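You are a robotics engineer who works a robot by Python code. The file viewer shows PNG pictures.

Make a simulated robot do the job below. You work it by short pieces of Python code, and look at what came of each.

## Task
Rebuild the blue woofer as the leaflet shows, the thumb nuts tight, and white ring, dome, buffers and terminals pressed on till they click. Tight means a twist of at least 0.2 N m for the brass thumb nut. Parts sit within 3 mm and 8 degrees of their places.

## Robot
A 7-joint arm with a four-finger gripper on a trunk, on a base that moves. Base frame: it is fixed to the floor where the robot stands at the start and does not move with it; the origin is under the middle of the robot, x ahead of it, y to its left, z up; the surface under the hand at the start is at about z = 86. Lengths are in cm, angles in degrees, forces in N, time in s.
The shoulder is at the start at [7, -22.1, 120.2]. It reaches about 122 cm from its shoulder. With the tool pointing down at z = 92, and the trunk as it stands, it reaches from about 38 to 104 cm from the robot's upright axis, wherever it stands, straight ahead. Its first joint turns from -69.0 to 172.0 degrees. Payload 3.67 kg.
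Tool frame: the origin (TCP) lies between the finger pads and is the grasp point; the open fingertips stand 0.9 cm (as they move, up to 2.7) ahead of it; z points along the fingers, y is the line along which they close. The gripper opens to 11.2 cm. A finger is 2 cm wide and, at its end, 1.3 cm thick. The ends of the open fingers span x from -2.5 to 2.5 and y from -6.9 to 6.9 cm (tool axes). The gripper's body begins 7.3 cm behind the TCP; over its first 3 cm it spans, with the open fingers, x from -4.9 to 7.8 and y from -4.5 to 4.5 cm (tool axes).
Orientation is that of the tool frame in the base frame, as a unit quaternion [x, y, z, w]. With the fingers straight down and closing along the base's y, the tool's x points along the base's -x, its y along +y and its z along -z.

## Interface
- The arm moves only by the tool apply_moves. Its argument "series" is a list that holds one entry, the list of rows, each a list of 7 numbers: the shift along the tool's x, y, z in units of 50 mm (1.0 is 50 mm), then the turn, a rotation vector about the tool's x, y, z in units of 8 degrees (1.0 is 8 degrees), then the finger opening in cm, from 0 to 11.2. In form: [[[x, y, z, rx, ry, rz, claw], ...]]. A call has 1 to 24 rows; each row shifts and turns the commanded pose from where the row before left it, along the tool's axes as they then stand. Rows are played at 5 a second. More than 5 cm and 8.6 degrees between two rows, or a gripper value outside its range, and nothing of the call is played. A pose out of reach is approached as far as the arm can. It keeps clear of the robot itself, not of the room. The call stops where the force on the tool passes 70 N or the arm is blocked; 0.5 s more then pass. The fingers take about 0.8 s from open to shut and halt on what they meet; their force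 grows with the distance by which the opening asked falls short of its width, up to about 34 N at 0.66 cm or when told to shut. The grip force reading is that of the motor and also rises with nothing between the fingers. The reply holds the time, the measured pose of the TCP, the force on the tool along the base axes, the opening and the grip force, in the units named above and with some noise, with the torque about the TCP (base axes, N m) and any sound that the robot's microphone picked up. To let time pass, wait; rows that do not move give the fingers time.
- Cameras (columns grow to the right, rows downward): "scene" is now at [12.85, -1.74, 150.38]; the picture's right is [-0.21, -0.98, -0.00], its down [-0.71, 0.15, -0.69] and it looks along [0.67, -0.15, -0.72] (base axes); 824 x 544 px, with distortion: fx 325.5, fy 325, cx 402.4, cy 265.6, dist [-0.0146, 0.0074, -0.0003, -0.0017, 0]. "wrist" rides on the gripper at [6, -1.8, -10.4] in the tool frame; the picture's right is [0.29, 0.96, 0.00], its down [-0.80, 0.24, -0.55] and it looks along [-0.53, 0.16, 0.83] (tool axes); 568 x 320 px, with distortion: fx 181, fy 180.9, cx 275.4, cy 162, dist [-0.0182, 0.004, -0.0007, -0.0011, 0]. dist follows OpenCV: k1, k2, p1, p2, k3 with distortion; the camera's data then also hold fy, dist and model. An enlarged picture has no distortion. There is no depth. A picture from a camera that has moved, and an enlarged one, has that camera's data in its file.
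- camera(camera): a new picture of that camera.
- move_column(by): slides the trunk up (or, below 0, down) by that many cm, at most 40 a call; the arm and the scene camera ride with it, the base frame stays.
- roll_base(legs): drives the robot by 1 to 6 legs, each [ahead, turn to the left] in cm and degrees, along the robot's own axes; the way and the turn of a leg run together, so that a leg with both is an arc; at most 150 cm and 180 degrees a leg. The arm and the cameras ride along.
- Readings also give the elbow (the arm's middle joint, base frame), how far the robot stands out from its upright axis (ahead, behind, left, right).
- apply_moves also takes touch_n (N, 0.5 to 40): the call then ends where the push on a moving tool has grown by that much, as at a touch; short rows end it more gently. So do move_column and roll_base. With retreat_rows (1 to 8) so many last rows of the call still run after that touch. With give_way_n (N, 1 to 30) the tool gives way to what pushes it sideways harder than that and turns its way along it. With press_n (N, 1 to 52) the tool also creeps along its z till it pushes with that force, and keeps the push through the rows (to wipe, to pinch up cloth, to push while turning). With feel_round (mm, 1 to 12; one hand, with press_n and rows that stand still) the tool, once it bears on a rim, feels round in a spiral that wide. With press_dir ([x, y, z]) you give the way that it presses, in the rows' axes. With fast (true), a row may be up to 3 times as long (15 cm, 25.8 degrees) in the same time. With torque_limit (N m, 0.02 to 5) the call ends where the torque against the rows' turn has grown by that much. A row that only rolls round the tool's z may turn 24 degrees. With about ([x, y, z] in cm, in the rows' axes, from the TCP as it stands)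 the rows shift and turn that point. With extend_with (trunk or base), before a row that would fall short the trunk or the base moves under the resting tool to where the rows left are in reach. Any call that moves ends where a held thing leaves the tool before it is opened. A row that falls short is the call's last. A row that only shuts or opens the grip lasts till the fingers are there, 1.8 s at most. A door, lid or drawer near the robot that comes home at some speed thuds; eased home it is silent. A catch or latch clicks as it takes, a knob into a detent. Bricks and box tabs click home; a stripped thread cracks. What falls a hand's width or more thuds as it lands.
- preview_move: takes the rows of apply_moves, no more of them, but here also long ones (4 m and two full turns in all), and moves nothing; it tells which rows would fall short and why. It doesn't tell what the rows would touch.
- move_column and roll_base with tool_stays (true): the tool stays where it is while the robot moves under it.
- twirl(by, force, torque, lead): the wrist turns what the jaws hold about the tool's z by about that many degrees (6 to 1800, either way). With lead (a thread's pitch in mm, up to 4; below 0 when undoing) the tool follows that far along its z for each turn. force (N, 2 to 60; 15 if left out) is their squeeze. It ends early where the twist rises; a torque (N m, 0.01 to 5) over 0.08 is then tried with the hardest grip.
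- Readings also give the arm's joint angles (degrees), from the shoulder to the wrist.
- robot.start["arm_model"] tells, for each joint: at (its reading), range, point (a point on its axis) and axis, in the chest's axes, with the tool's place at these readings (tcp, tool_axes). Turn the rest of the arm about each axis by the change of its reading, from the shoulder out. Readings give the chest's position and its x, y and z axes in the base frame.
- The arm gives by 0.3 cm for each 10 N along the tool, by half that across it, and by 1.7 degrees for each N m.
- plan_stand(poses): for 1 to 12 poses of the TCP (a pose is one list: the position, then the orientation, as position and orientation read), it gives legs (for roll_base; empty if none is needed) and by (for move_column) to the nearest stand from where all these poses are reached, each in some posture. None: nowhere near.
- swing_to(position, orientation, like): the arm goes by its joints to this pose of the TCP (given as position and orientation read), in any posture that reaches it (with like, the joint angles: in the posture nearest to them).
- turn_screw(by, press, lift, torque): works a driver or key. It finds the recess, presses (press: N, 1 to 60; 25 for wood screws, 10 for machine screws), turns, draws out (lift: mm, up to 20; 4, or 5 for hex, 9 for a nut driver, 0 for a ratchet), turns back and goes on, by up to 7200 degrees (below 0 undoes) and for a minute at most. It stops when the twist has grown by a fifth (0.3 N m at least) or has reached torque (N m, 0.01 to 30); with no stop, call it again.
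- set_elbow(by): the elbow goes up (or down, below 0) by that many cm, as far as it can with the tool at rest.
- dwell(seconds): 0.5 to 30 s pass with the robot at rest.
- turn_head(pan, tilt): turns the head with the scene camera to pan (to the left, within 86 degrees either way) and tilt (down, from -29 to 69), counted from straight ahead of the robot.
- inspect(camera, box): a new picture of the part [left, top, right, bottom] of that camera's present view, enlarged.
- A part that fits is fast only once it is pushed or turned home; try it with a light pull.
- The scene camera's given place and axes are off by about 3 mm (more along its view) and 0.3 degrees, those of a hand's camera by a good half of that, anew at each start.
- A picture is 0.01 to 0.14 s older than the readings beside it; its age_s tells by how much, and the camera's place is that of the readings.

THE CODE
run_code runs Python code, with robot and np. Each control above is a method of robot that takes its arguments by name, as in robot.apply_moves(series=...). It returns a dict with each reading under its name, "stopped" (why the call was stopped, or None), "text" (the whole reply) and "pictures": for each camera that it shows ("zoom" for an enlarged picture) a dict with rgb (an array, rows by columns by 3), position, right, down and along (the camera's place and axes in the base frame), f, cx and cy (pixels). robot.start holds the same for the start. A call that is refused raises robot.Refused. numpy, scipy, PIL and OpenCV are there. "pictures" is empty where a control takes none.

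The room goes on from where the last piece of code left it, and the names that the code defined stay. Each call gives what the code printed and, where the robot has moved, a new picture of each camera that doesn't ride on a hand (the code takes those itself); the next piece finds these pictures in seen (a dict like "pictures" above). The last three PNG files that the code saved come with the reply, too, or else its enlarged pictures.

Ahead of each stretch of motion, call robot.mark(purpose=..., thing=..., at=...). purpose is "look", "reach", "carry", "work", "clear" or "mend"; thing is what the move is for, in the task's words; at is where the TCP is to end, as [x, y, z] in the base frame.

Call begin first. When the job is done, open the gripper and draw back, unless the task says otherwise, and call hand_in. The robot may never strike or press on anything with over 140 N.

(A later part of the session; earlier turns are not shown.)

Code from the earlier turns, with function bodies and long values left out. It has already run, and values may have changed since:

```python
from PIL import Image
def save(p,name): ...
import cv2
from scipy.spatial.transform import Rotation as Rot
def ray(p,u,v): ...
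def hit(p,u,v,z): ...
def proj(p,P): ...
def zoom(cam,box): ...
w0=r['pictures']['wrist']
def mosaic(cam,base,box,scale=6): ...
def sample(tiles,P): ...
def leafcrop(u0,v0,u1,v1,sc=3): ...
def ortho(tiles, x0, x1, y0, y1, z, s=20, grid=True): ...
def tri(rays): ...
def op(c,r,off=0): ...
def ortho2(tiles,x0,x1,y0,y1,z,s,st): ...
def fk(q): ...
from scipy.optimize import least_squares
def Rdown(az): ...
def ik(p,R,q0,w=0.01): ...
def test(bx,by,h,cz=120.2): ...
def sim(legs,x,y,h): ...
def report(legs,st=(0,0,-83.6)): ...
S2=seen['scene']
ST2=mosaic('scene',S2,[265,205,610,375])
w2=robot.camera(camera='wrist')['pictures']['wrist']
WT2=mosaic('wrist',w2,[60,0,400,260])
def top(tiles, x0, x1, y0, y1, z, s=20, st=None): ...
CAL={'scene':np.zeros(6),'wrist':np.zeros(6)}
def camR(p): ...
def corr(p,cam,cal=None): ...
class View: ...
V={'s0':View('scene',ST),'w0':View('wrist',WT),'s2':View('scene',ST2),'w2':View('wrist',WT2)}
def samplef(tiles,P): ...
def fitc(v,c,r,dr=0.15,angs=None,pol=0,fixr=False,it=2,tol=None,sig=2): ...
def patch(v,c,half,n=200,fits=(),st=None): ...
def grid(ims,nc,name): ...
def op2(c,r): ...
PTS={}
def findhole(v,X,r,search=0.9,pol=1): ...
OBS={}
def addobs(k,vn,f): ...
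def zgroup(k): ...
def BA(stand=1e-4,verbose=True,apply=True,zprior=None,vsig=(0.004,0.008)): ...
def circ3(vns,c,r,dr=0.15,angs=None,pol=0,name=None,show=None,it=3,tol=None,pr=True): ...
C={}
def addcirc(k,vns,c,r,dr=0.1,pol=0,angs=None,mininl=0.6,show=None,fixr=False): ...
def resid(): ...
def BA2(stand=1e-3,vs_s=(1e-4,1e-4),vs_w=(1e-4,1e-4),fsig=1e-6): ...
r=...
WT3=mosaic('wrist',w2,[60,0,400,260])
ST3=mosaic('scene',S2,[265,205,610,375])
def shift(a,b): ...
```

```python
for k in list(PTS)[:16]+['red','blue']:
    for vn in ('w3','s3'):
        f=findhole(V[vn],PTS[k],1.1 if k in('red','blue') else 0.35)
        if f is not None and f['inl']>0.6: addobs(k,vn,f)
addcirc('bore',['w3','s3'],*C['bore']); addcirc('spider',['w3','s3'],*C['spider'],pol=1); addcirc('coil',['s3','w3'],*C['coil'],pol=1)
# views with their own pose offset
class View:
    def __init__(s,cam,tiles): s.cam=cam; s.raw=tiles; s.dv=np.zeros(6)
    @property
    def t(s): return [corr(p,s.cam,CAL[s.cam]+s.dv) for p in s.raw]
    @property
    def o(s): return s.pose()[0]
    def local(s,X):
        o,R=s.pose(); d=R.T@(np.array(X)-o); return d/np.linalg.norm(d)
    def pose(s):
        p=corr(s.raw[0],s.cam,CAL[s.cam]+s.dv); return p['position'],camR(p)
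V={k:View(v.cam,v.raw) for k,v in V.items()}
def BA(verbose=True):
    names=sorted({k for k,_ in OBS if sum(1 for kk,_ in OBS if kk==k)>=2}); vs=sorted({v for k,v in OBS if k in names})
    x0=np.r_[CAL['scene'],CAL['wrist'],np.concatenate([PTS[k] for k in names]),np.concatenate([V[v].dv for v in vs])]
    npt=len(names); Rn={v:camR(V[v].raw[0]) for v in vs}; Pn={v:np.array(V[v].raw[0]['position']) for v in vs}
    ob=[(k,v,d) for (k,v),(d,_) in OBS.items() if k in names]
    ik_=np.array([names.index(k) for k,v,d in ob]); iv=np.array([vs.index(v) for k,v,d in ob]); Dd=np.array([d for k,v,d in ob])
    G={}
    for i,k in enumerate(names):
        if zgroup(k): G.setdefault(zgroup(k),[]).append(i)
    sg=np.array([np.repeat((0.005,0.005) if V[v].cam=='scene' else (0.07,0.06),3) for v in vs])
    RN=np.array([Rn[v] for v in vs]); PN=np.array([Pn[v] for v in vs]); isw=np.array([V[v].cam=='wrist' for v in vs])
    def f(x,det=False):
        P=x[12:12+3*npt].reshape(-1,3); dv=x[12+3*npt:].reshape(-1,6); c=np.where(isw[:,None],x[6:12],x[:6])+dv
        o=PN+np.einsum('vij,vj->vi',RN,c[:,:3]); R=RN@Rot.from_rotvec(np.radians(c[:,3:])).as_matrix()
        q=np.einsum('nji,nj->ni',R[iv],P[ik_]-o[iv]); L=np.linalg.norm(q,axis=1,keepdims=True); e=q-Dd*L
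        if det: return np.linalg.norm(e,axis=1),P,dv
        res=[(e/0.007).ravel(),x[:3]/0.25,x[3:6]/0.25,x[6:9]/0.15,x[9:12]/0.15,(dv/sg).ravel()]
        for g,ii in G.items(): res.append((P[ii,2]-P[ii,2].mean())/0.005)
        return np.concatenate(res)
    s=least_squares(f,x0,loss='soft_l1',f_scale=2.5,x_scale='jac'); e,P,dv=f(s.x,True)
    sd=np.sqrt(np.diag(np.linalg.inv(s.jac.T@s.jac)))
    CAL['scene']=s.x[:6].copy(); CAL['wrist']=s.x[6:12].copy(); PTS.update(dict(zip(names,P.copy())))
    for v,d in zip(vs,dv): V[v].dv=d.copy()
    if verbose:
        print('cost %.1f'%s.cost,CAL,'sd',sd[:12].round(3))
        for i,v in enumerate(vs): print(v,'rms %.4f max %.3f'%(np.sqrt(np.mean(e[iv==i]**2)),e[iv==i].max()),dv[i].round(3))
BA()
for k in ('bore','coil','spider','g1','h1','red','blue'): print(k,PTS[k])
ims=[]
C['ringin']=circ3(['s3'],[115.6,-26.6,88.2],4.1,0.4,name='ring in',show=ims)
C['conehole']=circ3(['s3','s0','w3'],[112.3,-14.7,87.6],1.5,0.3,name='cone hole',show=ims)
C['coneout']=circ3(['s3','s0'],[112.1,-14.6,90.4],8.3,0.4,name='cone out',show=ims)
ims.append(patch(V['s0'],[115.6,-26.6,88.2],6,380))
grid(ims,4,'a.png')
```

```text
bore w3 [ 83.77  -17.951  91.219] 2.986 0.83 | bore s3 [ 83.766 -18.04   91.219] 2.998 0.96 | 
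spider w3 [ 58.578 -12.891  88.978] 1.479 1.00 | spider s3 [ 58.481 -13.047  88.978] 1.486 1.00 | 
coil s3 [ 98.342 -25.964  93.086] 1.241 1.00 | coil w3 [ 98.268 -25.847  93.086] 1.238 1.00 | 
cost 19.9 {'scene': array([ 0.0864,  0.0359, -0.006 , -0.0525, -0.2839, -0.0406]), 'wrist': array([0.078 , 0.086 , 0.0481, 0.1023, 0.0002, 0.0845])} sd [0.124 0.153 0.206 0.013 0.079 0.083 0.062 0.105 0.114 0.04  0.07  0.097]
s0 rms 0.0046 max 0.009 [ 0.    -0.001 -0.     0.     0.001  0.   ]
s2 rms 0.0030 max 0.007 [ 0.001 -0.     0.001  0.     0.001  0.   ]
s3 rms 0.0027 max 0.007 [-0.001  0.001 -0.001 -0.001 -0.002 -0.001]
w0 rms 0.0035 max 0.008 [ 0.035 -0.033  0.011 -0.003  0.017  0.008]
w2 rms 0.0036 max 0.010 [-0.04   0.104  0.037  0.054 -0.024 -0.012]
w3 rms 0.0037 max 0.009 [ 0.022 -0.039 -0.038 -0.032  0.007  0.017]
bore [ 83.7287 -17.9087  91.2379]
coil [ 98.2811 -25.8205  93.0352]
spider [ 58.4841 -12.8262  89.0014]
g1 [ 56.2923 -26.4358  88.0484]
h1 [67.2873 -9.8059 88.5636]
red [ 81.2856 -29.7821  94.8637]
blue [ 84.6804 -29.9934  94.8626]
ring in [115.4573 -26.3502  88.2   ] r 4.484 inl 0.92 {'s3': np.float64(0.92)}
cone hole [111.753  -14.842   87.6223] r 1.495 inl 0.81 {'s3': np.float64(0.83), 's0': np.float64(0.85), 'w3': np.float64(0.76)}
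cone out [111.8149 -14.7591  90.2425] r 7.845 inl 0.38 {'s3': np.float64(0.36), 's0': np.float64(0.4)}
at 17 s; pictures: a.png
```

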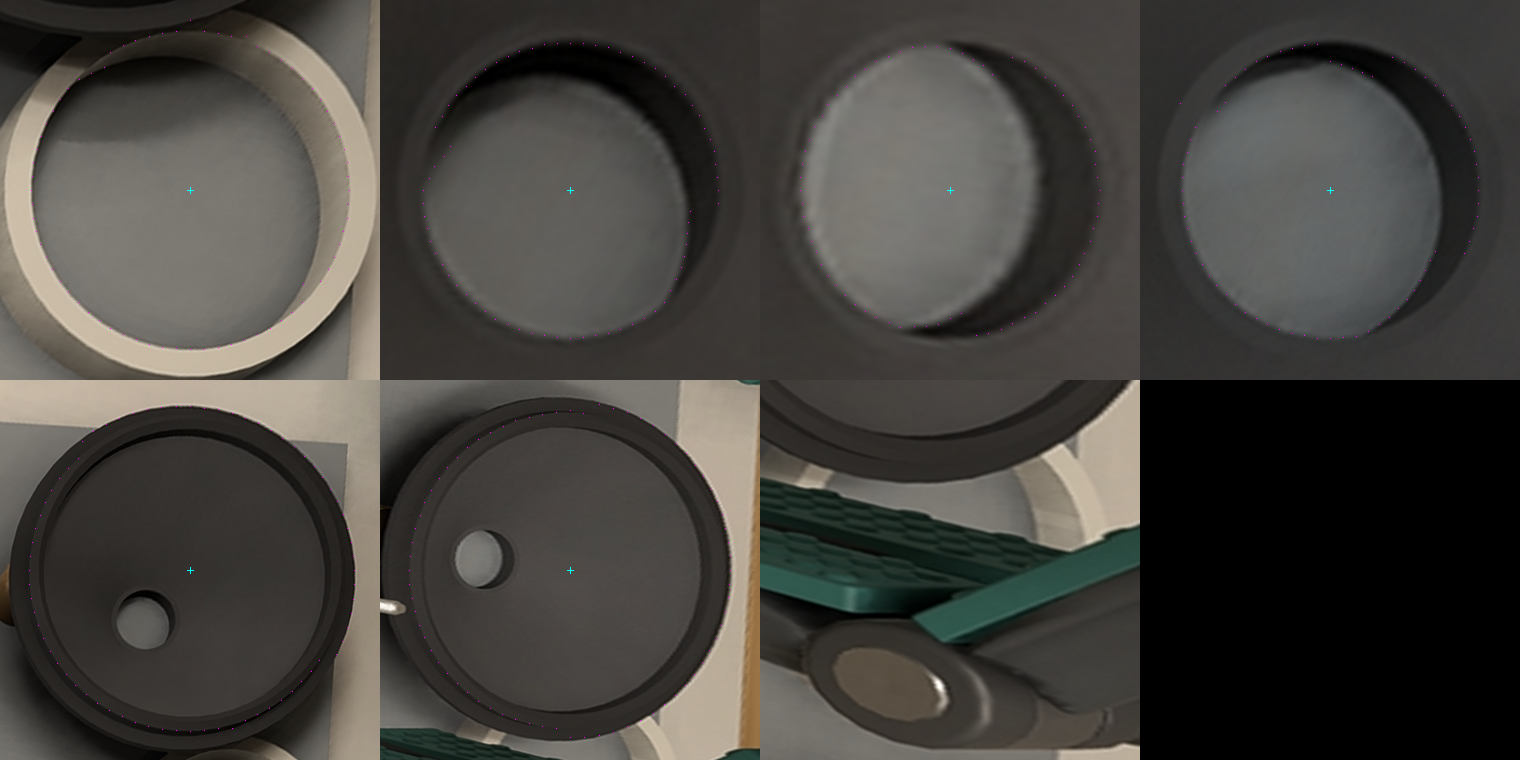

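```python
from scipy.ndimage import maximum_filter
def profile(vns,c,r0,r1,z0,z1,s=50,npk=14,name=''):
    rr=np.arange(r0,r1,1/s); zz=np.arange(z1,z0,-1/s); an=np.radians(np.arange(0,360,6)); D=np.stack([np.cos(an),np.sin(an)],-1)
    M=np.zeros((len(zz),len(rr)))
    for vn in vns:
        v=V[vn]; o=v.o; tl=v.t; zc=0.5*(z0+z1); half=r1+1.6*(z1-z0)/2+0.5; ss=60
        Y,X=np.meshgrid(c[1]-half+np.arange(int(2*half*ss))/ss,c[0]-half+np.arange(int(2*half*ss))/ss,indexing='ij')
        im,ok=samplef(tl,np.stack([X,Y,np.full_like(X,zc)],-1)); im=cv2.GaussianBlur(np.log(np.clip(im,0,None)+10),(0,0),1.3)
        gx=np.gradient(im,axis=1).astype(np.float32); gy=np.gradient(im,axis=0).astype(np.float32)
        for d in D:
            Px=c[0]+d[0]*rr[None]+0*zz[:,None]; Py=c[1]+d[1]*rr[None]+0*zz[:,None]; k=((zc-o[2])/(zz-o[2]))[:,None]
            u=((o[0]+(Px-o[0])*k-c[0]+half)*ss).astype(np.float32); w=((o[1]+(Py-o[1])*k-c[1]+half)*ss).astype(np.float32)
            g=np.linalg.norm(cv2.remap(gx,u,w,cv2.INTER_LINEAR)*d[0]+cv2.remap(gy,u,w,cv2.INTER_LINEAR)*d[1],axis=2)
            M+=np.sqrt(np.minimum(g,0.1))
    M/=len(vns)*len(D); mx=(M==maximum_filter(M,9)); ii,jj=np.nonzero(mx); o_=np.argsort(-M[ii,jj])[:npk]
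    print(name,sorted([(round(float(rr[jj[k]]),2),round(float(zz[ii[k]]),2),round(float(M[ii[k],jj[k]]),2)) for k in o_]))
    im=np.clip((M-M.min())/(M.max()-M.min()),0,1)**1.3*255; im=cv2.cvtColor(im.astype(np.uint8),cv2.COLOR_GRAY2RGB); k=2; im=cv2.resize(im,None,fx=k,fy=k)
    for r_ in np.arange(np.ceil(r0),r1): cv2.putText(im,'|%g'%r_,(int((r_-r0)*s*k)-2,12),0,0.45,(255,80,80),1)
    for z_ in np.arange(np.ceil(z0),z1): cv2.putText(im,'-%g'%z_,(0,int((z1-z_)*s*k)+4),0,0.45,(255,80,80),1)
    return im
addcirc('conehole',['s3','s0','w3'],*C['conehole'],dr=0.08)
cc,_=circ3(['s3','s0','w3'],*C['conehole'],dr=0.08,name='cone hole')
Image.fromarray(profile(['s3','s0'],cc,1,9.2,86.8,91.6,name='cone')).save('a.png')
Image.fromarray(profile(['s3','s0','w3','w0'],PTS['bore'],0.7,11,88.5,96,npk=20,name='basket')).save('b.png')
i1=profile(['s3','s0','w3','w0'],PTS['spider'],1,11,86.8,89.6,name='spider',npk=24)
Image.fromarray(i1).save('c.png')
```

```text
conehole s3 [111.753 -14.846  87.622] 1.495 0.93 | conehole s0 [111.754 -14.846  87.622] 1.495 0.97 | conehole w3 [111.746 -14.838  87.622] 1.495 0.96 | 
cone hole [111.7502 -14.8415  87.6217] r 1.494 inl 0.93 {'s3': np.float64(0.92), 's0': np.float64(0.9), 'w3': np.float64(0.96)}
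cone [(1.34, 87.48, 0.25), (1.42, 87.34, 0.23), (1.5, 87.62, 0.31), (6.88, 89.98, 0.25), (7.0, 90.18, 0.27), (7.18, 89.74, 0.19), (7.34, 90.34, 0.2), (7.82, 89.22, 0.18), (7.82, 90.3, 0.23), (8.0, 90.18, 0.18), (8.4, 89.94, 0.29), (8.46, 89.82, 0.28), (8.72, 89.68, 0.18), (8.88, 89.5, 0.18)]
basket [(0.96, 91.06, 0.25), (1.18, 90.88, 0.24), (1.42, 91.56, 0.15), (1.56, 90.26, 0.26), (1.62, 91.4, 0.15), (2.4, 91.88, 0.15), (2.58, 90.74, 0.18), (2.94, 90.34, 0.18), (3.0, 91.24, 0.29), (5.26, 91.36, 0.2), (5.32, 91.64, 0.23), (5.62, 91.32, 0.16), (5.7, 91.64, 0.23), (5.78, 90.78, 0.16), (5.9, 91.0, 0.15), (7.66, 94.5, 0.19), (7.68, 94.84, 0.23), (8.48, 95.04, 0.22), (10.38, 95.04, 0.24), (10.42, 94.5, 0.17)]
spider [(1.46, 89.0, 0.32), (1.46, 89.02, 0.32), (1.48, 88.98, 0.32), (1.48, 89.0, 0.32), (1.48, 89.02, 0.32), (1.48, 89.04, 0.32), (1.5, 89.0, 0.32), (1.5, 89.02, 0.32), (1.5, 89.04, 0.32), (1.9, 89.0, 0.31), (2.38, 88.36, 0.28), (2.62, 88.18, 0.27), (2.78, 88.18, 0.28), (3.0, 88.34, 0.28), (3.22, 88.18, 0.27), (3.38, 88.18, 0.27), (3.6, 88.34, 0.28), (3.82, 88.18, 0.27), (3.98, 88.18, 0.27), (4.2, 88.34, 0.28), (4.42, 88.18, 0.27), (5.24, 88.22, 0.32), (8.0, 88.54, 0.29), (10.4, 88.56, 0.29)]
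at 17 s; pictures: a.png, b.png, c.png
```

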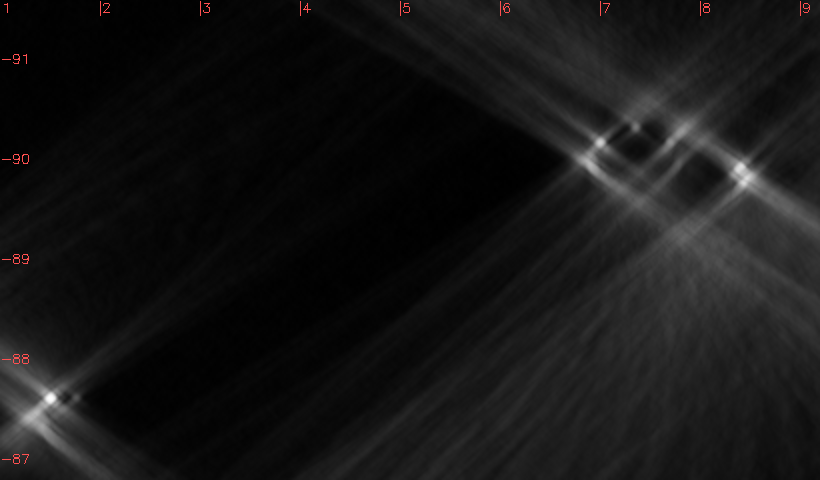

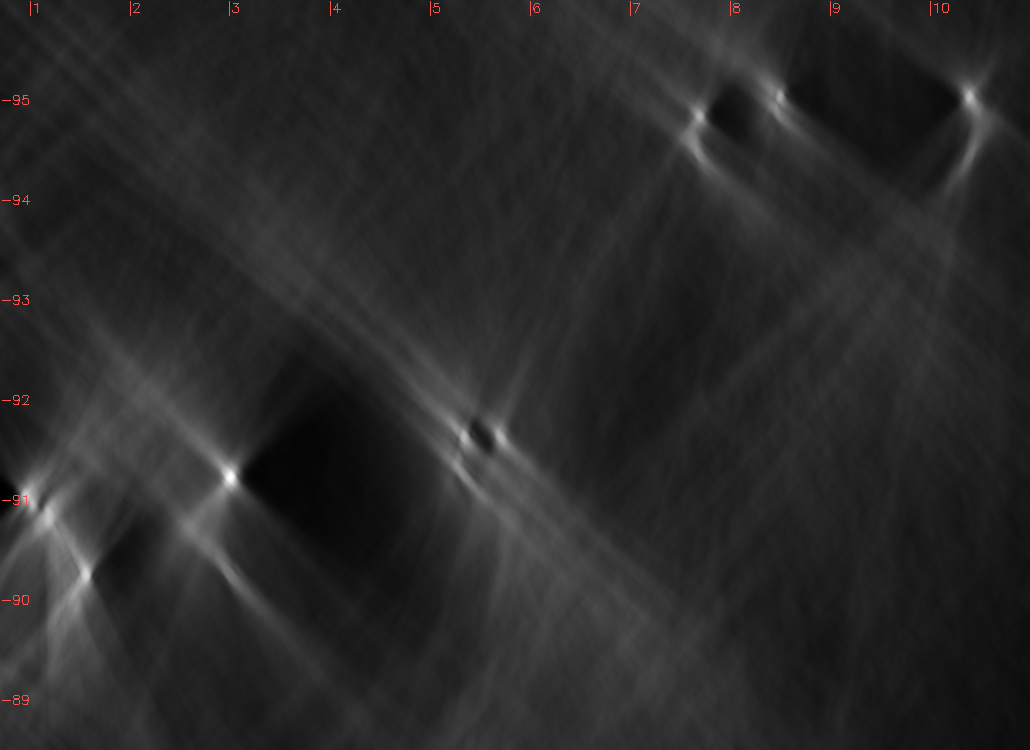

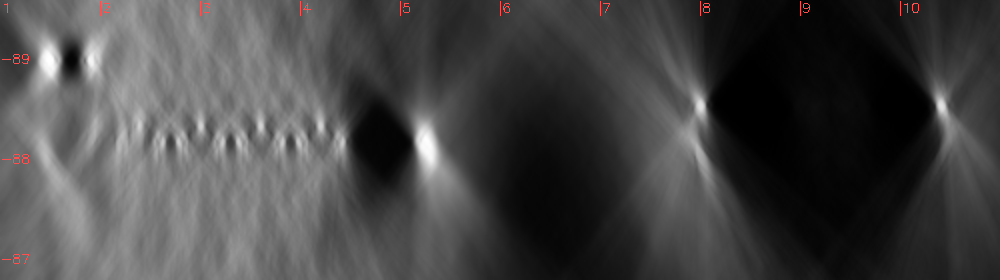

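```python
fa=zoom('wrist',[115,70,215,180]); fb=zoom('wrist',[325,130,425,230]); fc=zoom('scene',[400,160,440,205]); fd=zoom('scene',[318,172,358,215])
fe=zoom('wrist',[65,80,165,140]); ff=zoom('wrist',[380,165,480,225])
def br(p,g=0.7): return ((np.asarray(p['rgb'])/255.)**g*255).astype(np.uint8)
grid([cv2.resize(br(x),(852,480)) for x in (fa,fb,fe,ff)],2,'a.png'); grid([br(fc)[:543,:824],br(fd)[:543,:824]],2,'b.png')
print(fa['rgb'].shape,fb['rgb'].shape,fe['rgb'].shape,fc['rgb'].shape)
```

```text
(319, 568, 3) (319, 568, 3) (319, 568, 3) (543, 824, 3)
at 17 s; pictures: a.png, b.png
```

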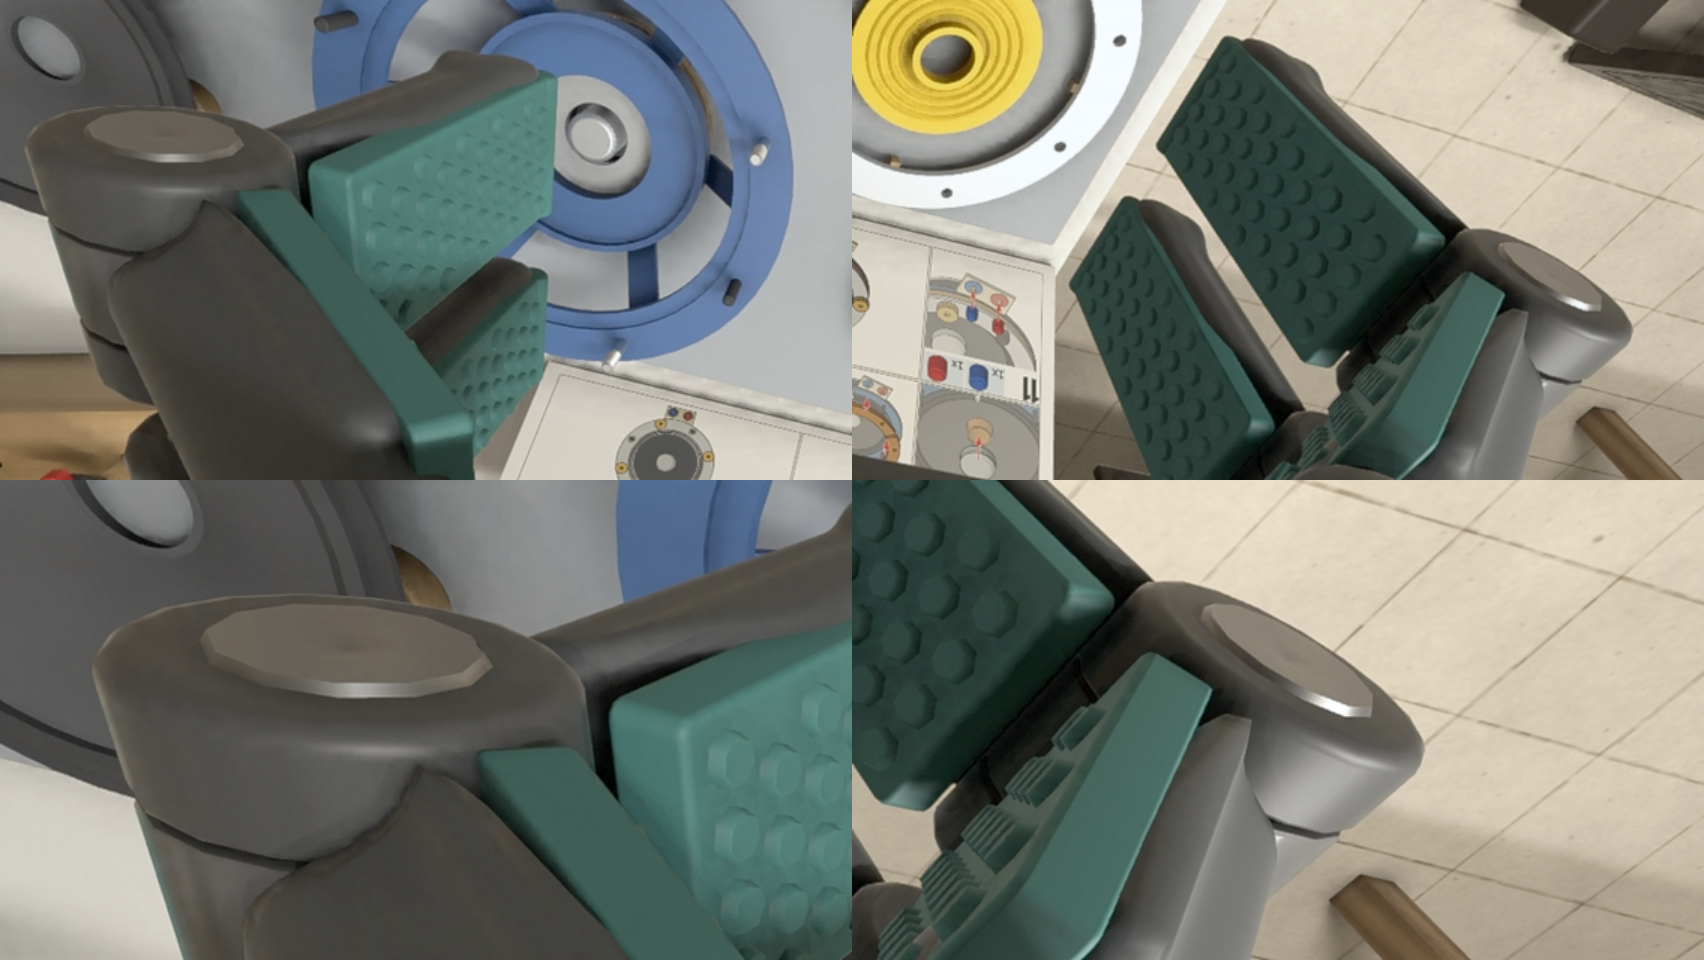

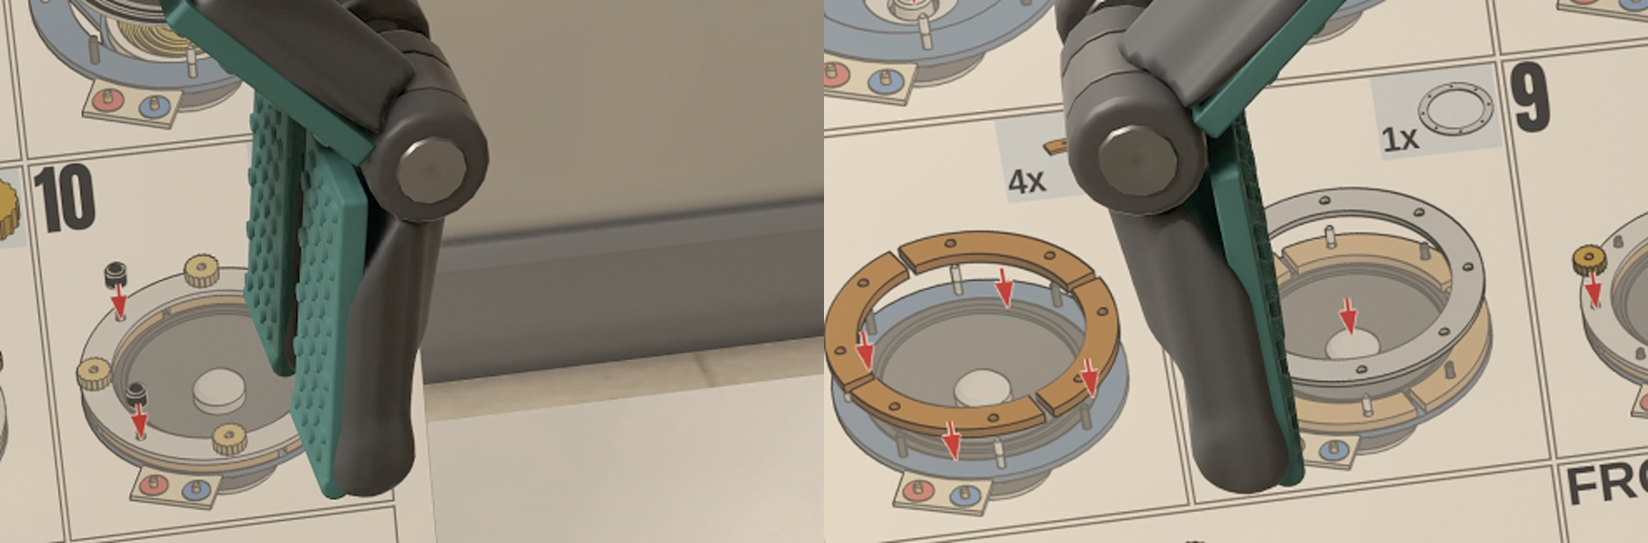

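```python
def cw(p,vn): return corr(p,V[vn].cam,CAL[V[vn].cam]+V[vn].dv)
def rr_(p,vn,u,v): q=cw(p,vn); return (q['position'],ray(q,u,v))
tcp=np.array([69.67,-25.75,119.77]); Rt=Rot.from_quat([-0.687,0.726,0,0]).as_matrix()
for nm,ra,rb in [('pinR',rr_(fe,'w3',231.3,112),rr_(fc,'s3',432,171)),('pinL',rr_(ff,'w3',290.7,116),rr_(fd,'s3',314,163)),('tipR',rr_(fa,'w3',370.7,52),rr_(fc,'s3',327,494)),('tipL',rr_(fb,'w3',249.3,25.3),rr_(fd,'s3',478,482))]:
    X,e=tri([ra,rb]); print(nm,X,e,'tool',Rt.T@(X-tcp))
o,R=V['w3'].pose(); print('cam in tool',Rt.T@(o-tcp)); print(Rt.T@R)
for p_,pts in ((fa,[(370.7,52),(367,142),(364,180.7),(362.7,233)]),(fb,[(249.3,25.3),(204,98),(181.3,132),(145.3,190.7)])):
    for u,v in pts:
        o,d=rr_(p_,'w3',u,v); o=Rt.T@(o-tcp); d=Rt.T@d; print((o+d*(0.85-o[2])/d[2]).round(3))
for p_,t_,q_ in ((w0,[58.13,-6.91,119.88],[-0.001,1,0,0]),(w2,[69.68,-25.74,119.76],[-0.687,0.726,0,0]),(WT3[0],[69.67,-25.75,119.77],[-0.687,0.726,0,0])):
    Rq=Rot.from_quat(q_).as_matrix(); print(Rq.T@(p_['position']-t_),(Rq.T@camR(p_)).ravel())
```

```text
pinR [ 76.4602 -28.6982 123.8976] [0.005 0.005] tool [ 2.5692 -6.9425 -4.1276]
pinL [ 62.6238 -27.9685 123.9261] [0.013 0.013] tool [ 2.6038  6.9131 -4.1561]
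tipR [ 75.211  -28.4602 119.0115] [0.025 0.025] tool [ 2.4005 -5.6821  0.7585]
tipL [ 63.8683 -27.8607 119.0398] [0.038 0.038] tool [2.4275 5.6765 0.7302]
cam in tool [  5.8735  -1.7391 -10.5075]
[[ 0.2864 -0.7986 -0.5293]
 [ 0.9581  0.2387  0.1583]
 [-0.0001 -0.5525  0.8335]]
[ 2.375 -5.687  0.85 ]
[ 0.374 -5.672  0.85 ]
[-0.623 -5.697  0.85 ]
[-2.101 -5.668  0.85 ]
[2.368 5.797 0.85 ]
[0.377 5.811 0.85 ]
[-0.684  5.782  0.85 ]
[-2.713  5.809  0.85 ]
[  5.8337  -1.8483 -10.5   ] [ 0.2858 -0.7982 -0.5303  0.9583  0.239   0.1567  0.0017 -0.5529  0.8332]
[  6.1056  -1.8796 -10.49  ] [ 0.287  -0.7967 -0.5319  0.9579  0.2392  0.1587  0.0008 -0.5551  0.8318]
[  5.8871  -1.8475 -10.49  ] [ 0.2878 -0.7975 -0.5303  0.9577  0.2402  0.1585  0.001  -0.5535  0.8329]
at 17 s; pictures: none, as the robot has not moved
```

```python
from scipy.spatial.transform import Slerp
o,R=V['w3'].pose()
HE_R=Rt.T@R; HE_p=np.array([5.96,-1.725,-10.48])     # wrist camera in the tool frame
ST_={'p':tcp.copy(),'R':Rt.copy(),'g':11.2,'r':None}
def upd(r,quiet=False):
    ST_['p']=np.array(r['position'],float); ST_['R']=Rot.from_quat(r['orientation']).as_matrix(); ST_['r']=r
    x=ST_['R'][:,0]; z=ST_['R'][:,2]
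    extra=[l for l in r['text'].split('\n') if not l.startswith(('t:','position','orientation','wrist_force','torque:','grip_width','grasp_force','joint angles','elbow','trunk travel','robot x','stands out','chest','head pan'))]
    if not quiet: print('t',r['t'],'p',r['position'],'az %.1f'%np.degrees(np.arctan2(x[1],x[0])),'z',z[:2].round(3),'F',r['wrist_force'],'T',r['torque'],'w',r['grip_width'],'gf',r['grasp_force'],'q',r['joint angles'],'STOP' if r['stopped'] else '',r['stopped'] or '',extra)
    return r
def rounded(pts,rad):
    pts=[np.array(p,float) for p in pts]; pts=[p for i,p in enumerate(pts) if i==0 or np.linalg.norm(p-pts[i-1])>1e-6]
    if len(pts)==1: return np.array([pts[0],pts[0]+1e-7])
    out=[pts[0]]
    for i in range(1,len(pts)-1):
        a_,b_,c_=pts[i-1:i+2]; la,lc=np.linalg.norm(a_-b_),np.linalg.norm(c_-b_); rd=rad[i-1] if np.ndim(rad) else rad
        p0=b_+(a_-b_)/la*min(rd,la*(1 if i==1 else .5)); p1=b_+(c_-b_)/lc*min(rd,lc*(1 if i==len(pts)-2 else .5))
        for t in np.linspace(0,1,20): out.append((1-t)**2*p0+2*t*(1-t)*b_+t*t*p1)
    out.append(pts[-1]); return np.array(out)
def ease(t,a_=0.3):
    tt=np.linspace(0,1,400); v=np.sin(np.pi/2*np.clip(np.minimum(tt,1-tt)/a_,0,1))**1.2; s=np.r_[0,np.cumsum((v[1:]+v[:-1])/2)]; return np.interp(np.clip(t,0,1),tt,s/s[-1])
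def plan(pts,R1=None,g=None,v=4.2,rad=4,rw=(0,1),gw=(0,0.7),nmin=2,p0=None,R0=None,via=None):
    p0=ST_['p'] if p0 is None else p0; R0=ST_['R'] if R0 is None else R0; R1=R0 if R1 is None else R1; g0=ST_['g']; g=g0 if g is None else g
    cv=rounded([p0]+list(pts),rad); sl=np.r_[0,np.cumsum(np.linalg.norm(np.diff(cv,axis=0),axis=1))]
    rv=Rot.from_matrix(R1@R0.T).as_rotvec()
    if via is not None and np.sign(rv[2])!=np.sign(via): rv=rv*(1-2*np.pi/np.linalg.norm(rv))
    for n in range(nmin,80):
        t=np.arange(n+1)/n; s=ease(t)*sl[-1]; P=np.stack([np.interp(s,sl,cv[:,k]) for k in range(3)],1)
        u=ease((t-rw[0])/(rw[1]-rw[0]),0.15)
        if np.diff(s).max()<=v and np.degrees(np.linalg.norm(rv))*np.diff(u).max()<=8.4: break
    Rs=[Rot.from_rotvec(rv*k).as_matrix()@R0 for k in u]; G=g0+(g-g0)*np.clip((t-gw[0])/(gw[1]-gw[0]),0,1)
    return [list(np.r_[Rs[i].T@(P[i+1]-P[i])/5,np.degrees(Rot.from_matrix(Rs[i].T@Rs[i+1]).as_rotvec())/8,G[i+1]]) for i in range(n)]
def play(rows,**kw):
    rows=[[float(x) for x in r_] for r_ in rows]; k=int(np.ceil(len(rows)/24)); sz=int(np.ceil(len(rows)/k))
    for i in range(0,len(rows),sz):
        r=robot.apply_moves(series=[rows[i:i+sz]],**kw); ST_['g']=rows[i:i+sz][-1][6]; upd(r)
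        if r['stopped']: break
    return r
def go(pts,R1=None,g=None,kw={},**k): return play(plan(pts,R1,g,**k),**kw)
def grip(g,n=1): return play([[0,0,0,0,0,0,g]]*n)
def step(d,n=1,g=None,**kw):
    d=ST_['R'].T@np.array(d,float)/5/n; return play([list(d)+[0,0,0,ST_['g'] if g is None else g]]*n,**kw)
def tipz(w): return 2.7-(5.41-np.sqrt(5.41**2-(w/2+1.33-2.9)**2))
def mark(pu,th,at): robot.mark(purpose=pu,thing=th,at=[float(round(x,2)) for x in at])
def wshot(name,box=(150,20,400,230),sc=5):
    full=robot.camera(camera='wrist')['pictures']['wrist']; v=View('wrist',mosaic('wrist',full,list(box),sc)+[full]); V[name]=v; v.full=full; return v
def sshot(name,c,half=10):
    full=robot.camera(camera='scene')['pictures']['scene']; u=proj(full,np.array(c,float)); k=half*full['f']/np.linalg.norm(np.array(c)-full['position'])
    k=max(k,1); bx=[u[0]-max(k,68),u[1]-max(k,45),u[0]+max(k,68),u[1]+max(k,45)]
    v=View('scene',mosaic('scene',full,bx) if k>45 else [zoom('scene',bx)]); V[name]=v; v.full=full; return v
co=PTS['coil']
mark('reach','coil',[co[0],co[1],94.0])
r=go([[co[0]-4,co[1],104],[co[0],co[1],97.6]],Rdown(-93.5),4.6,rad=8)
wshot('c1'); sshot('c1s',[co[0],co[1],94])
save(V['c1'].full,'a.png'); save(zoom('wrist',[170,40,390,200]),'b.png'); save(V['c1s'].raw[0],'c.png')
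```

```text
t 20.3 p [98.27, -25.71, 97.75] az -93.6 z [ 0.003 -0.003] F [-0.9, -0.8, 0.9] T [0.0, 0.0, 0.0] w 4.53 gf 0.0 q [149.6, 17.2, -6.2, 122.6, -26.1, -27.2, 9.7]   ["joints allow a turn about the tool's z of: [190.0, -220.0]"]
at 20 s; pictures: scene, a.png, b.png, c.png
```

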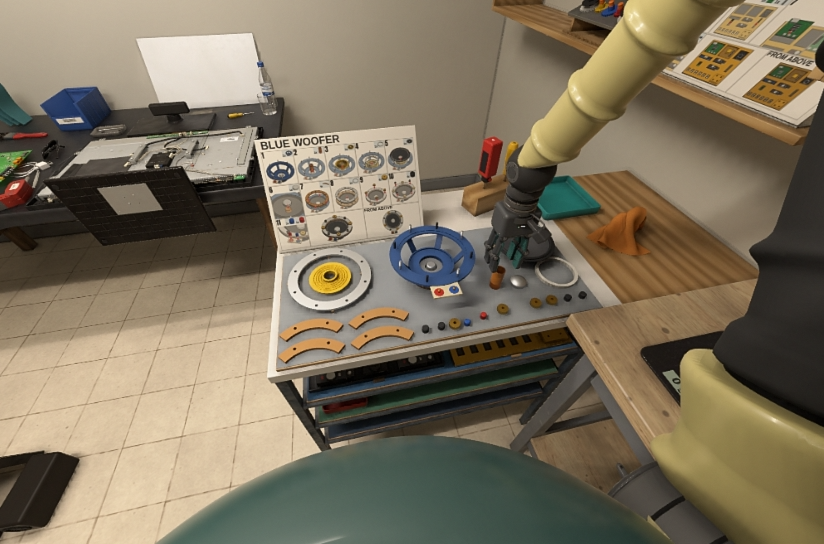

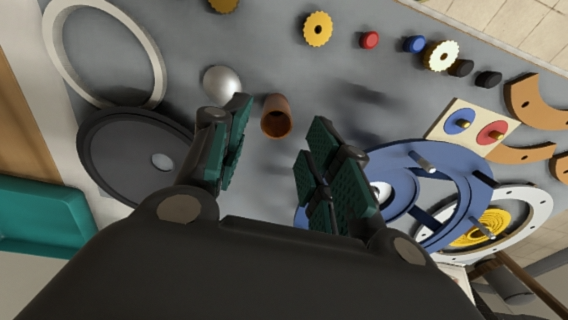

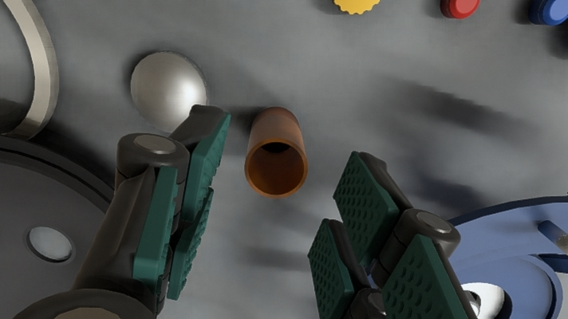

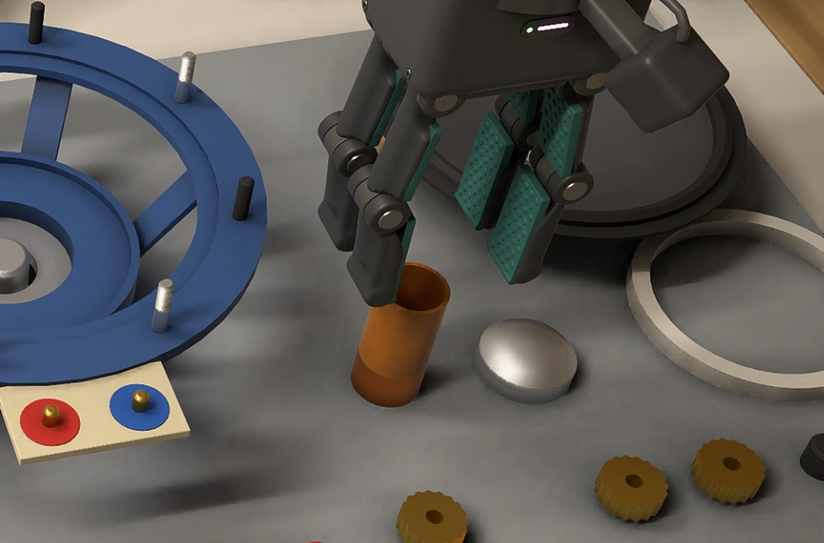

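```python
v=wshot('c1',(30,0,568,260),4)
ST_c1=dict(ST_)
V['s4']=View('scene',mosaic('scene',S2,[380,215,610,345]))
ims=[]
addcirc('coil',['c1'],PTS['coil'],1.238,dr=0.25,pol=1,show=ims)
addcirc('conehole',['c1'],PTS['conehole'],1.495,dr=0.2,show=ims)
addcirc('red',['c1'],PTS['red'],1.1,dr=0.3,show=ims); addcirc('blue',['c1'],PTS['blue'],1.1,dr=0.3,show=ims)
small={'buf1':(661,686),'buf2':(732,690),'nut1':(792,695),'tblue':(848,704),'tred':(933,690),'nut2':(1032,680),'nut3':(1196,691),'nut4':(1277,695),'buf3':(1359,702),'buf4':(1437,707)}
o=V['s2'].o
for k,uv in small.items():
    z=88.25 if k.startswith('nut') else 88.5
    X=op2(*uv); X=o+(X-o)*(z-o[2])/(X[2]-o[2]); PTS[k]=X
grid(ims,4,'a.png'); ims=[]
for k in small:
    for vn in ('s0','s3','c1'): ims.append(patch(V[vn],PTS[k],1.7,170,[dict(pts=[],c=PTS[k])]))
grid(ims,9,'b.png')
```

```text
coil c1 [ 98.227 -25.779  93.035] 1.250 0.82 | 
conehole c1 [112.145 -14.588  87.243] 1.564 0.38 | 
red c1 [ 81.115 -29.754  94.864] 1.119 0.93 | 
blue c1 [ 84.54  -29.967  94.863] 1.117 1.00 |
at 20 s; pictures: a.png, b.png
```

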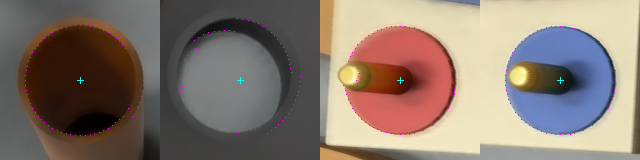

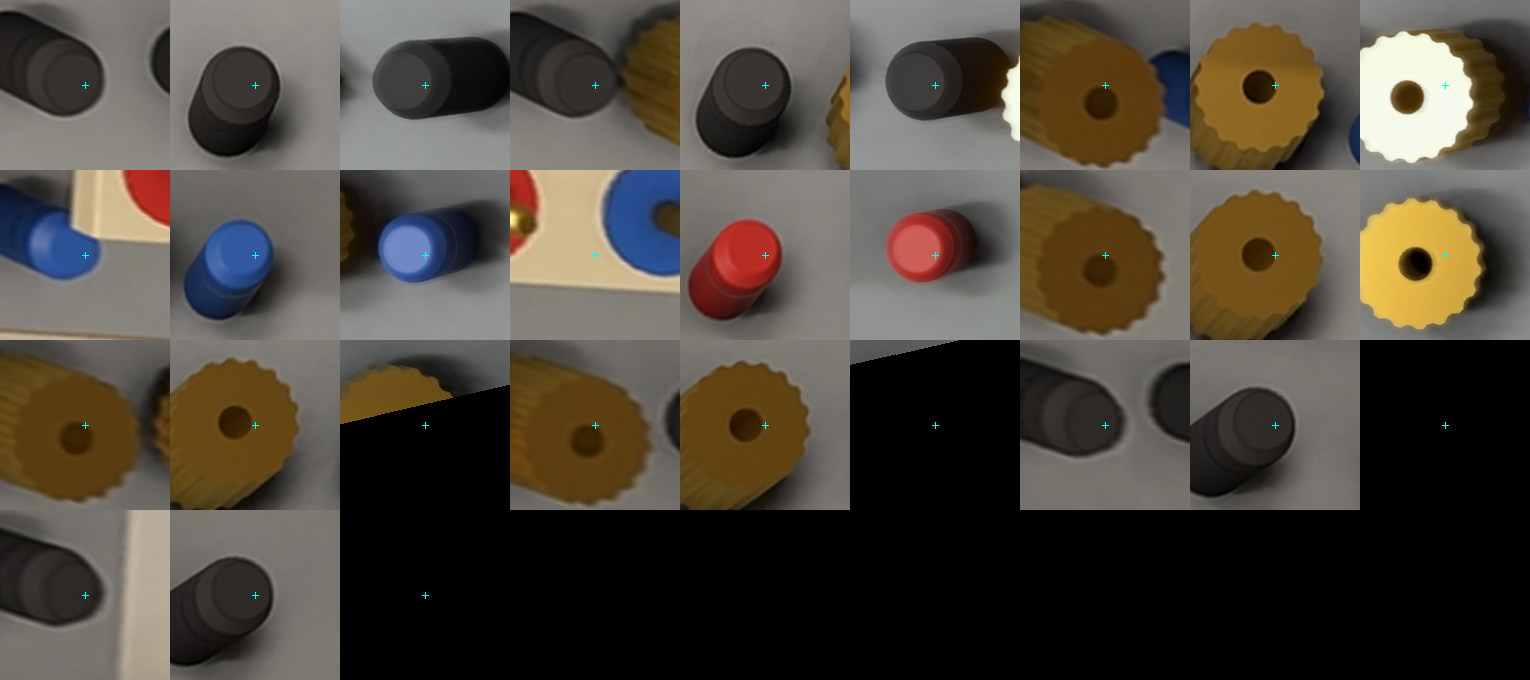

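```python
PTS['conehole']=cc.copy(); OBS.pop(('conehole','c1'),None)
def zgroup(k):
    if k[0]=='h' and k[1:].isdigit(): return 'zh'
    if k[0]=='g' and k[1:].isdigit(): return 'zg'
    if k in('red','blue'): return 'zt'
    for s_ in ('stud','pin','nut','buf','post'):
        if k.startswith(s_): return 'z'+s_
    return None
ims=[]
for k in ('nut1','nut2','nut3','nut4'):
    X=PTS[k].copy(); X[2]=88.45; rs=[]
    for vn in ['s0','s3','s4']+(['c1'] if k in('nut1','nut2') else [])+(['w3'] if k=='nut1' else []):
        f=findhole(V[vn],X,0.33,0.7); addobs(k,vn,f); rs.append((V[vn].o,f['c']-V[vn].o)); print(k,vn,round(f['r'],3),round(f['inl'],2),end=' ')
    PTS[k],e=tri(rs); print(PTS[k],e)
addcirc('conehole',['c1','s4'],PTS['conehole'],1.495,dr=0.15,show=ims)
BA()
for k in ('buf1','buf2','tblue','tred','buf3','buf4'):
    X=PTS[k]+[-0.25,0,0]; X[2]=88.6
    vns=['s0','s3']+(['c1'] if k not in('buf3','buf4') else [])+(['w3'] if k in('buf1','buf2') else [])
    if k[0]=='t': vns.remove('s0')
    rs=[]
    for vn in vns:
        ims.append(patch(V[vn],X,1.0,160,[dict(pts=[],c=X)]))
grid(ims,9,'a.png')
for k in ('bore','coil','spider','nut1','nut2','nut3','nut4','red','blue','conehole'): print(k,PTS[k])
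def toolpose(vn):
    o,R=V[vn].pose(); Rt_=R@HE_R.T; return o-Rt_@HE_p,Rt_
p_,R_=toolpose('c1'); print(p_,R_[:,2],np.degrees(np.arctan2(R_[1,0],R_[0,0])))
```

```text
nut1 s0 0.325 1.0 nut1 s3 0.327 1.0 nut1 s4 0.326 1.0 nut1 c1 0.328 1.0 Traceback (most recent call last):
  File "code31", line 14, in <module>
    f=findhole(V[vn],X,0.33,0.7); addobs(k,vn,f); rs.append((V[vn].o,f['c']-V[vn].o)); print(k,vn,round(f['r'],3),round(f['inl'],2),end=' ')
                                  ~~~~~~^^^^^^^^
  File "code15", line 13, in addobs
    v=V[vn]; OBS[(k,vn)]=(v.local(f['c']),f['r']/abs(f['c'][2]-v.o[2]))
                                  ~^^^^^
TypeError: 'NoneType' object is not subscriptable
at 20 s; pictures: none, as the robot has not moved
```

```python
ims=[]
for k in ('nut1','nut2','nut3','nut4'):
    X=PTS[k].copy(); X[2]=88.45; rs=[]
    for vn in ['s0','s3','s4']+(['c1'] if k in('nut1','nut2') else []):
        f=findhole(V[vn],X,0.33,0.7); addobs(k,vn,f); rs.append((V[vn].o,f['c']-V[vn].o)); print(k,vn,round(f['r'],3),round(f['inl'],2),end=' ')
    PTS[k],e=tri(rs); print(PTS[k],e)
addcirc('conehole',['c1','s4'],PTS['conehole'],1.495,dr=0.15)
BA()
for k in ('buf1','buf2','tblue','tred','buf3','buf4'):
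    X=PTS[k]+[-0.25,0,0]; X[2]=88.6; PTS[k]=X
    vns=['s0','s3']+(['c1'] if k not in('buf3','buf4') else [])+(['w3'] if k in('buf1','buf2') else [])
    if k[0]=='t': vns.remove('s0')
    for vn in vns:
        ims.append(patch(V[vn],X,1.0,200,[dict(pts=[],c=X)]))
grid(ims,8,'a.png')
for k in ('bore','coil','spider','nut1','nut2','nut3','nut4','red','blue','conehole'): print(k,PTS[k])
def toolpose(vn):
    o,R=V[vn].pose(); Rt_=R@HE_R.T; return o-Rt_@HE_p,Rt_
p_,R_=toolpose('c1'); print(p_,R_[:,2],np.degrees(np.arctan2(R_[1,0],R_[0,0])))
```

```text
nut1 s0 0.325 1.0 nut1 s3 0.327 1.0 nut1 s4 0.326 1.0 nut1 c1 0.328 1.0 [ 83.8906 -34.3516  88.5768] [0.02  0.02  0.036 0.045]
nut2 s0 0.323 1.0 nut2 s3 0.328 1.0 nut2 s4 0.329 1.0 nut2 c1 0.331 1.0 [ 96.2656 -33.5229  88.5528] [0.008 0.015 0.027 0.037]
nut3 s0 0.324 0.99 nut3 s3 0.327 1.0 nut3 s4 0.329 1.0 [104.6877 -34.047   88.5321] [0.004 0.008 0.008]
nut4 s0 0.326 1.0 nut4 s3 0.328 1.0 nut4 s4 0.332 1.0 [108.8825 -34.3078  88.5344] [0.002 0.008 0.009]
conehole c1 [111.743 -14.769  87.622] 1.499 0.92 | conehole s4 [111.81  -14.836  87.622] 1.470 0.26 | 
cost 24.2 {'scene': array([ 0.0938, -0.02  ,  0.0629, -0.0523, -0.2925, -0.0459]), 'wrist': array([ 0.0691,  0.1072,  0.0562,  0.1099, -0.0094,  0.0726])} sd [0.101 0.112 0.144 0.01  0.065 0.069 0.05  0.09  0.112 0.037 0.06  0.081]
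c1 rms 0.0023 max 0.003 [ 0.005 -0.019  0.02   0.023 -0.023 -0.015]
s0 rms 0.0046 max 0.009 [ 0.    -0.001 -0.     0.     0.001  0.   ]
s2 rms 0.0029 max 0.007 [ 0.001  0.001  0.001 -0.001  0.002  0.   ]
s3 rms 0.0027 max 0.007 [-0.     0.002 -0.002 -0.002 -0.    -0.001]
s4 rms 0.0055 max 0.009 [-0.001 -0.002  0.002  0.003 -0.003  0.001]
w0 rms 0.0035 max 0.008 [ 0.034 -0.021  0.009 -0.01   0.024  0.01 ]
w2 rms 0.0035 max 0.010 [-0.044  0.111  0.029  0.045 -0.015 -0.006]
w3 rms 0.0038 max 0.009 [ 0.02  -0.032 -0.047 -0.04   0.013  0.023]
bore [ 83.7199 -17.8986  91.3074]
coil [ 98.2496 -25.8015  93.1076]
spider [ 58.5093 -12.8262  89.074 ]
nut1 [ 83.9116 -34.313   88.6107]
nut2 [ 96.264  -33.4865  88.6091]
nut3 [104.6467 -34.0079  88.61  ]
nut4 [108.8365 -34.2672  88.6106]
red [ 81.2797 -29.7571  94.9317]
blue [ 84.6702 -29.9674  94.93  ]
conehole [111.7046 -14.8332  87.6965]
[ 98.3456 -25.5779  97.6672] [-0.     -0.0029 -1.    ] -93.61069890051793
at 20 s; pictures: a.png
```

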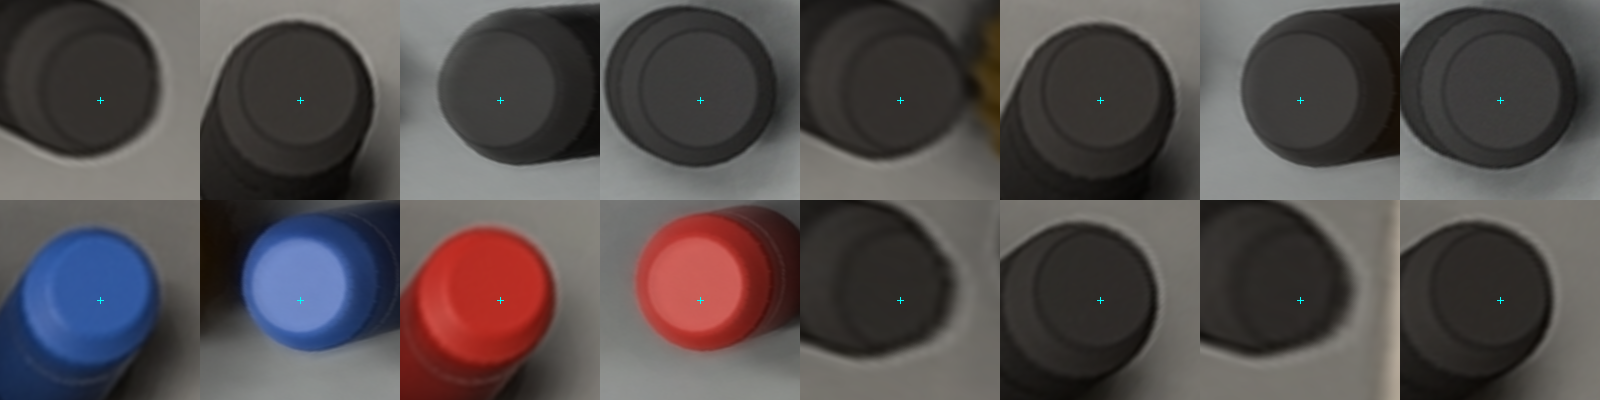

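```python
fa=zoom('wrist',[190,80,290,136]); fb=zoom('wrist',[280,105,380,161]); fc=zoom('scene',[480,228,540,275]); fd=zoom('wrist',[140,175,240,231]); fe=zoom('wrist',[360,215,460,271])
grid([cv2.resize(br(x),(852,480)) for x in (fa,fb,fd,fe)],2,'a.png'); Image.fromarray(br(fc)).save('b.png')
print(fa['rgb'].shape)
```

```text
(319, 568, 3)
at 20 s; pictures: a.png, b.png
```

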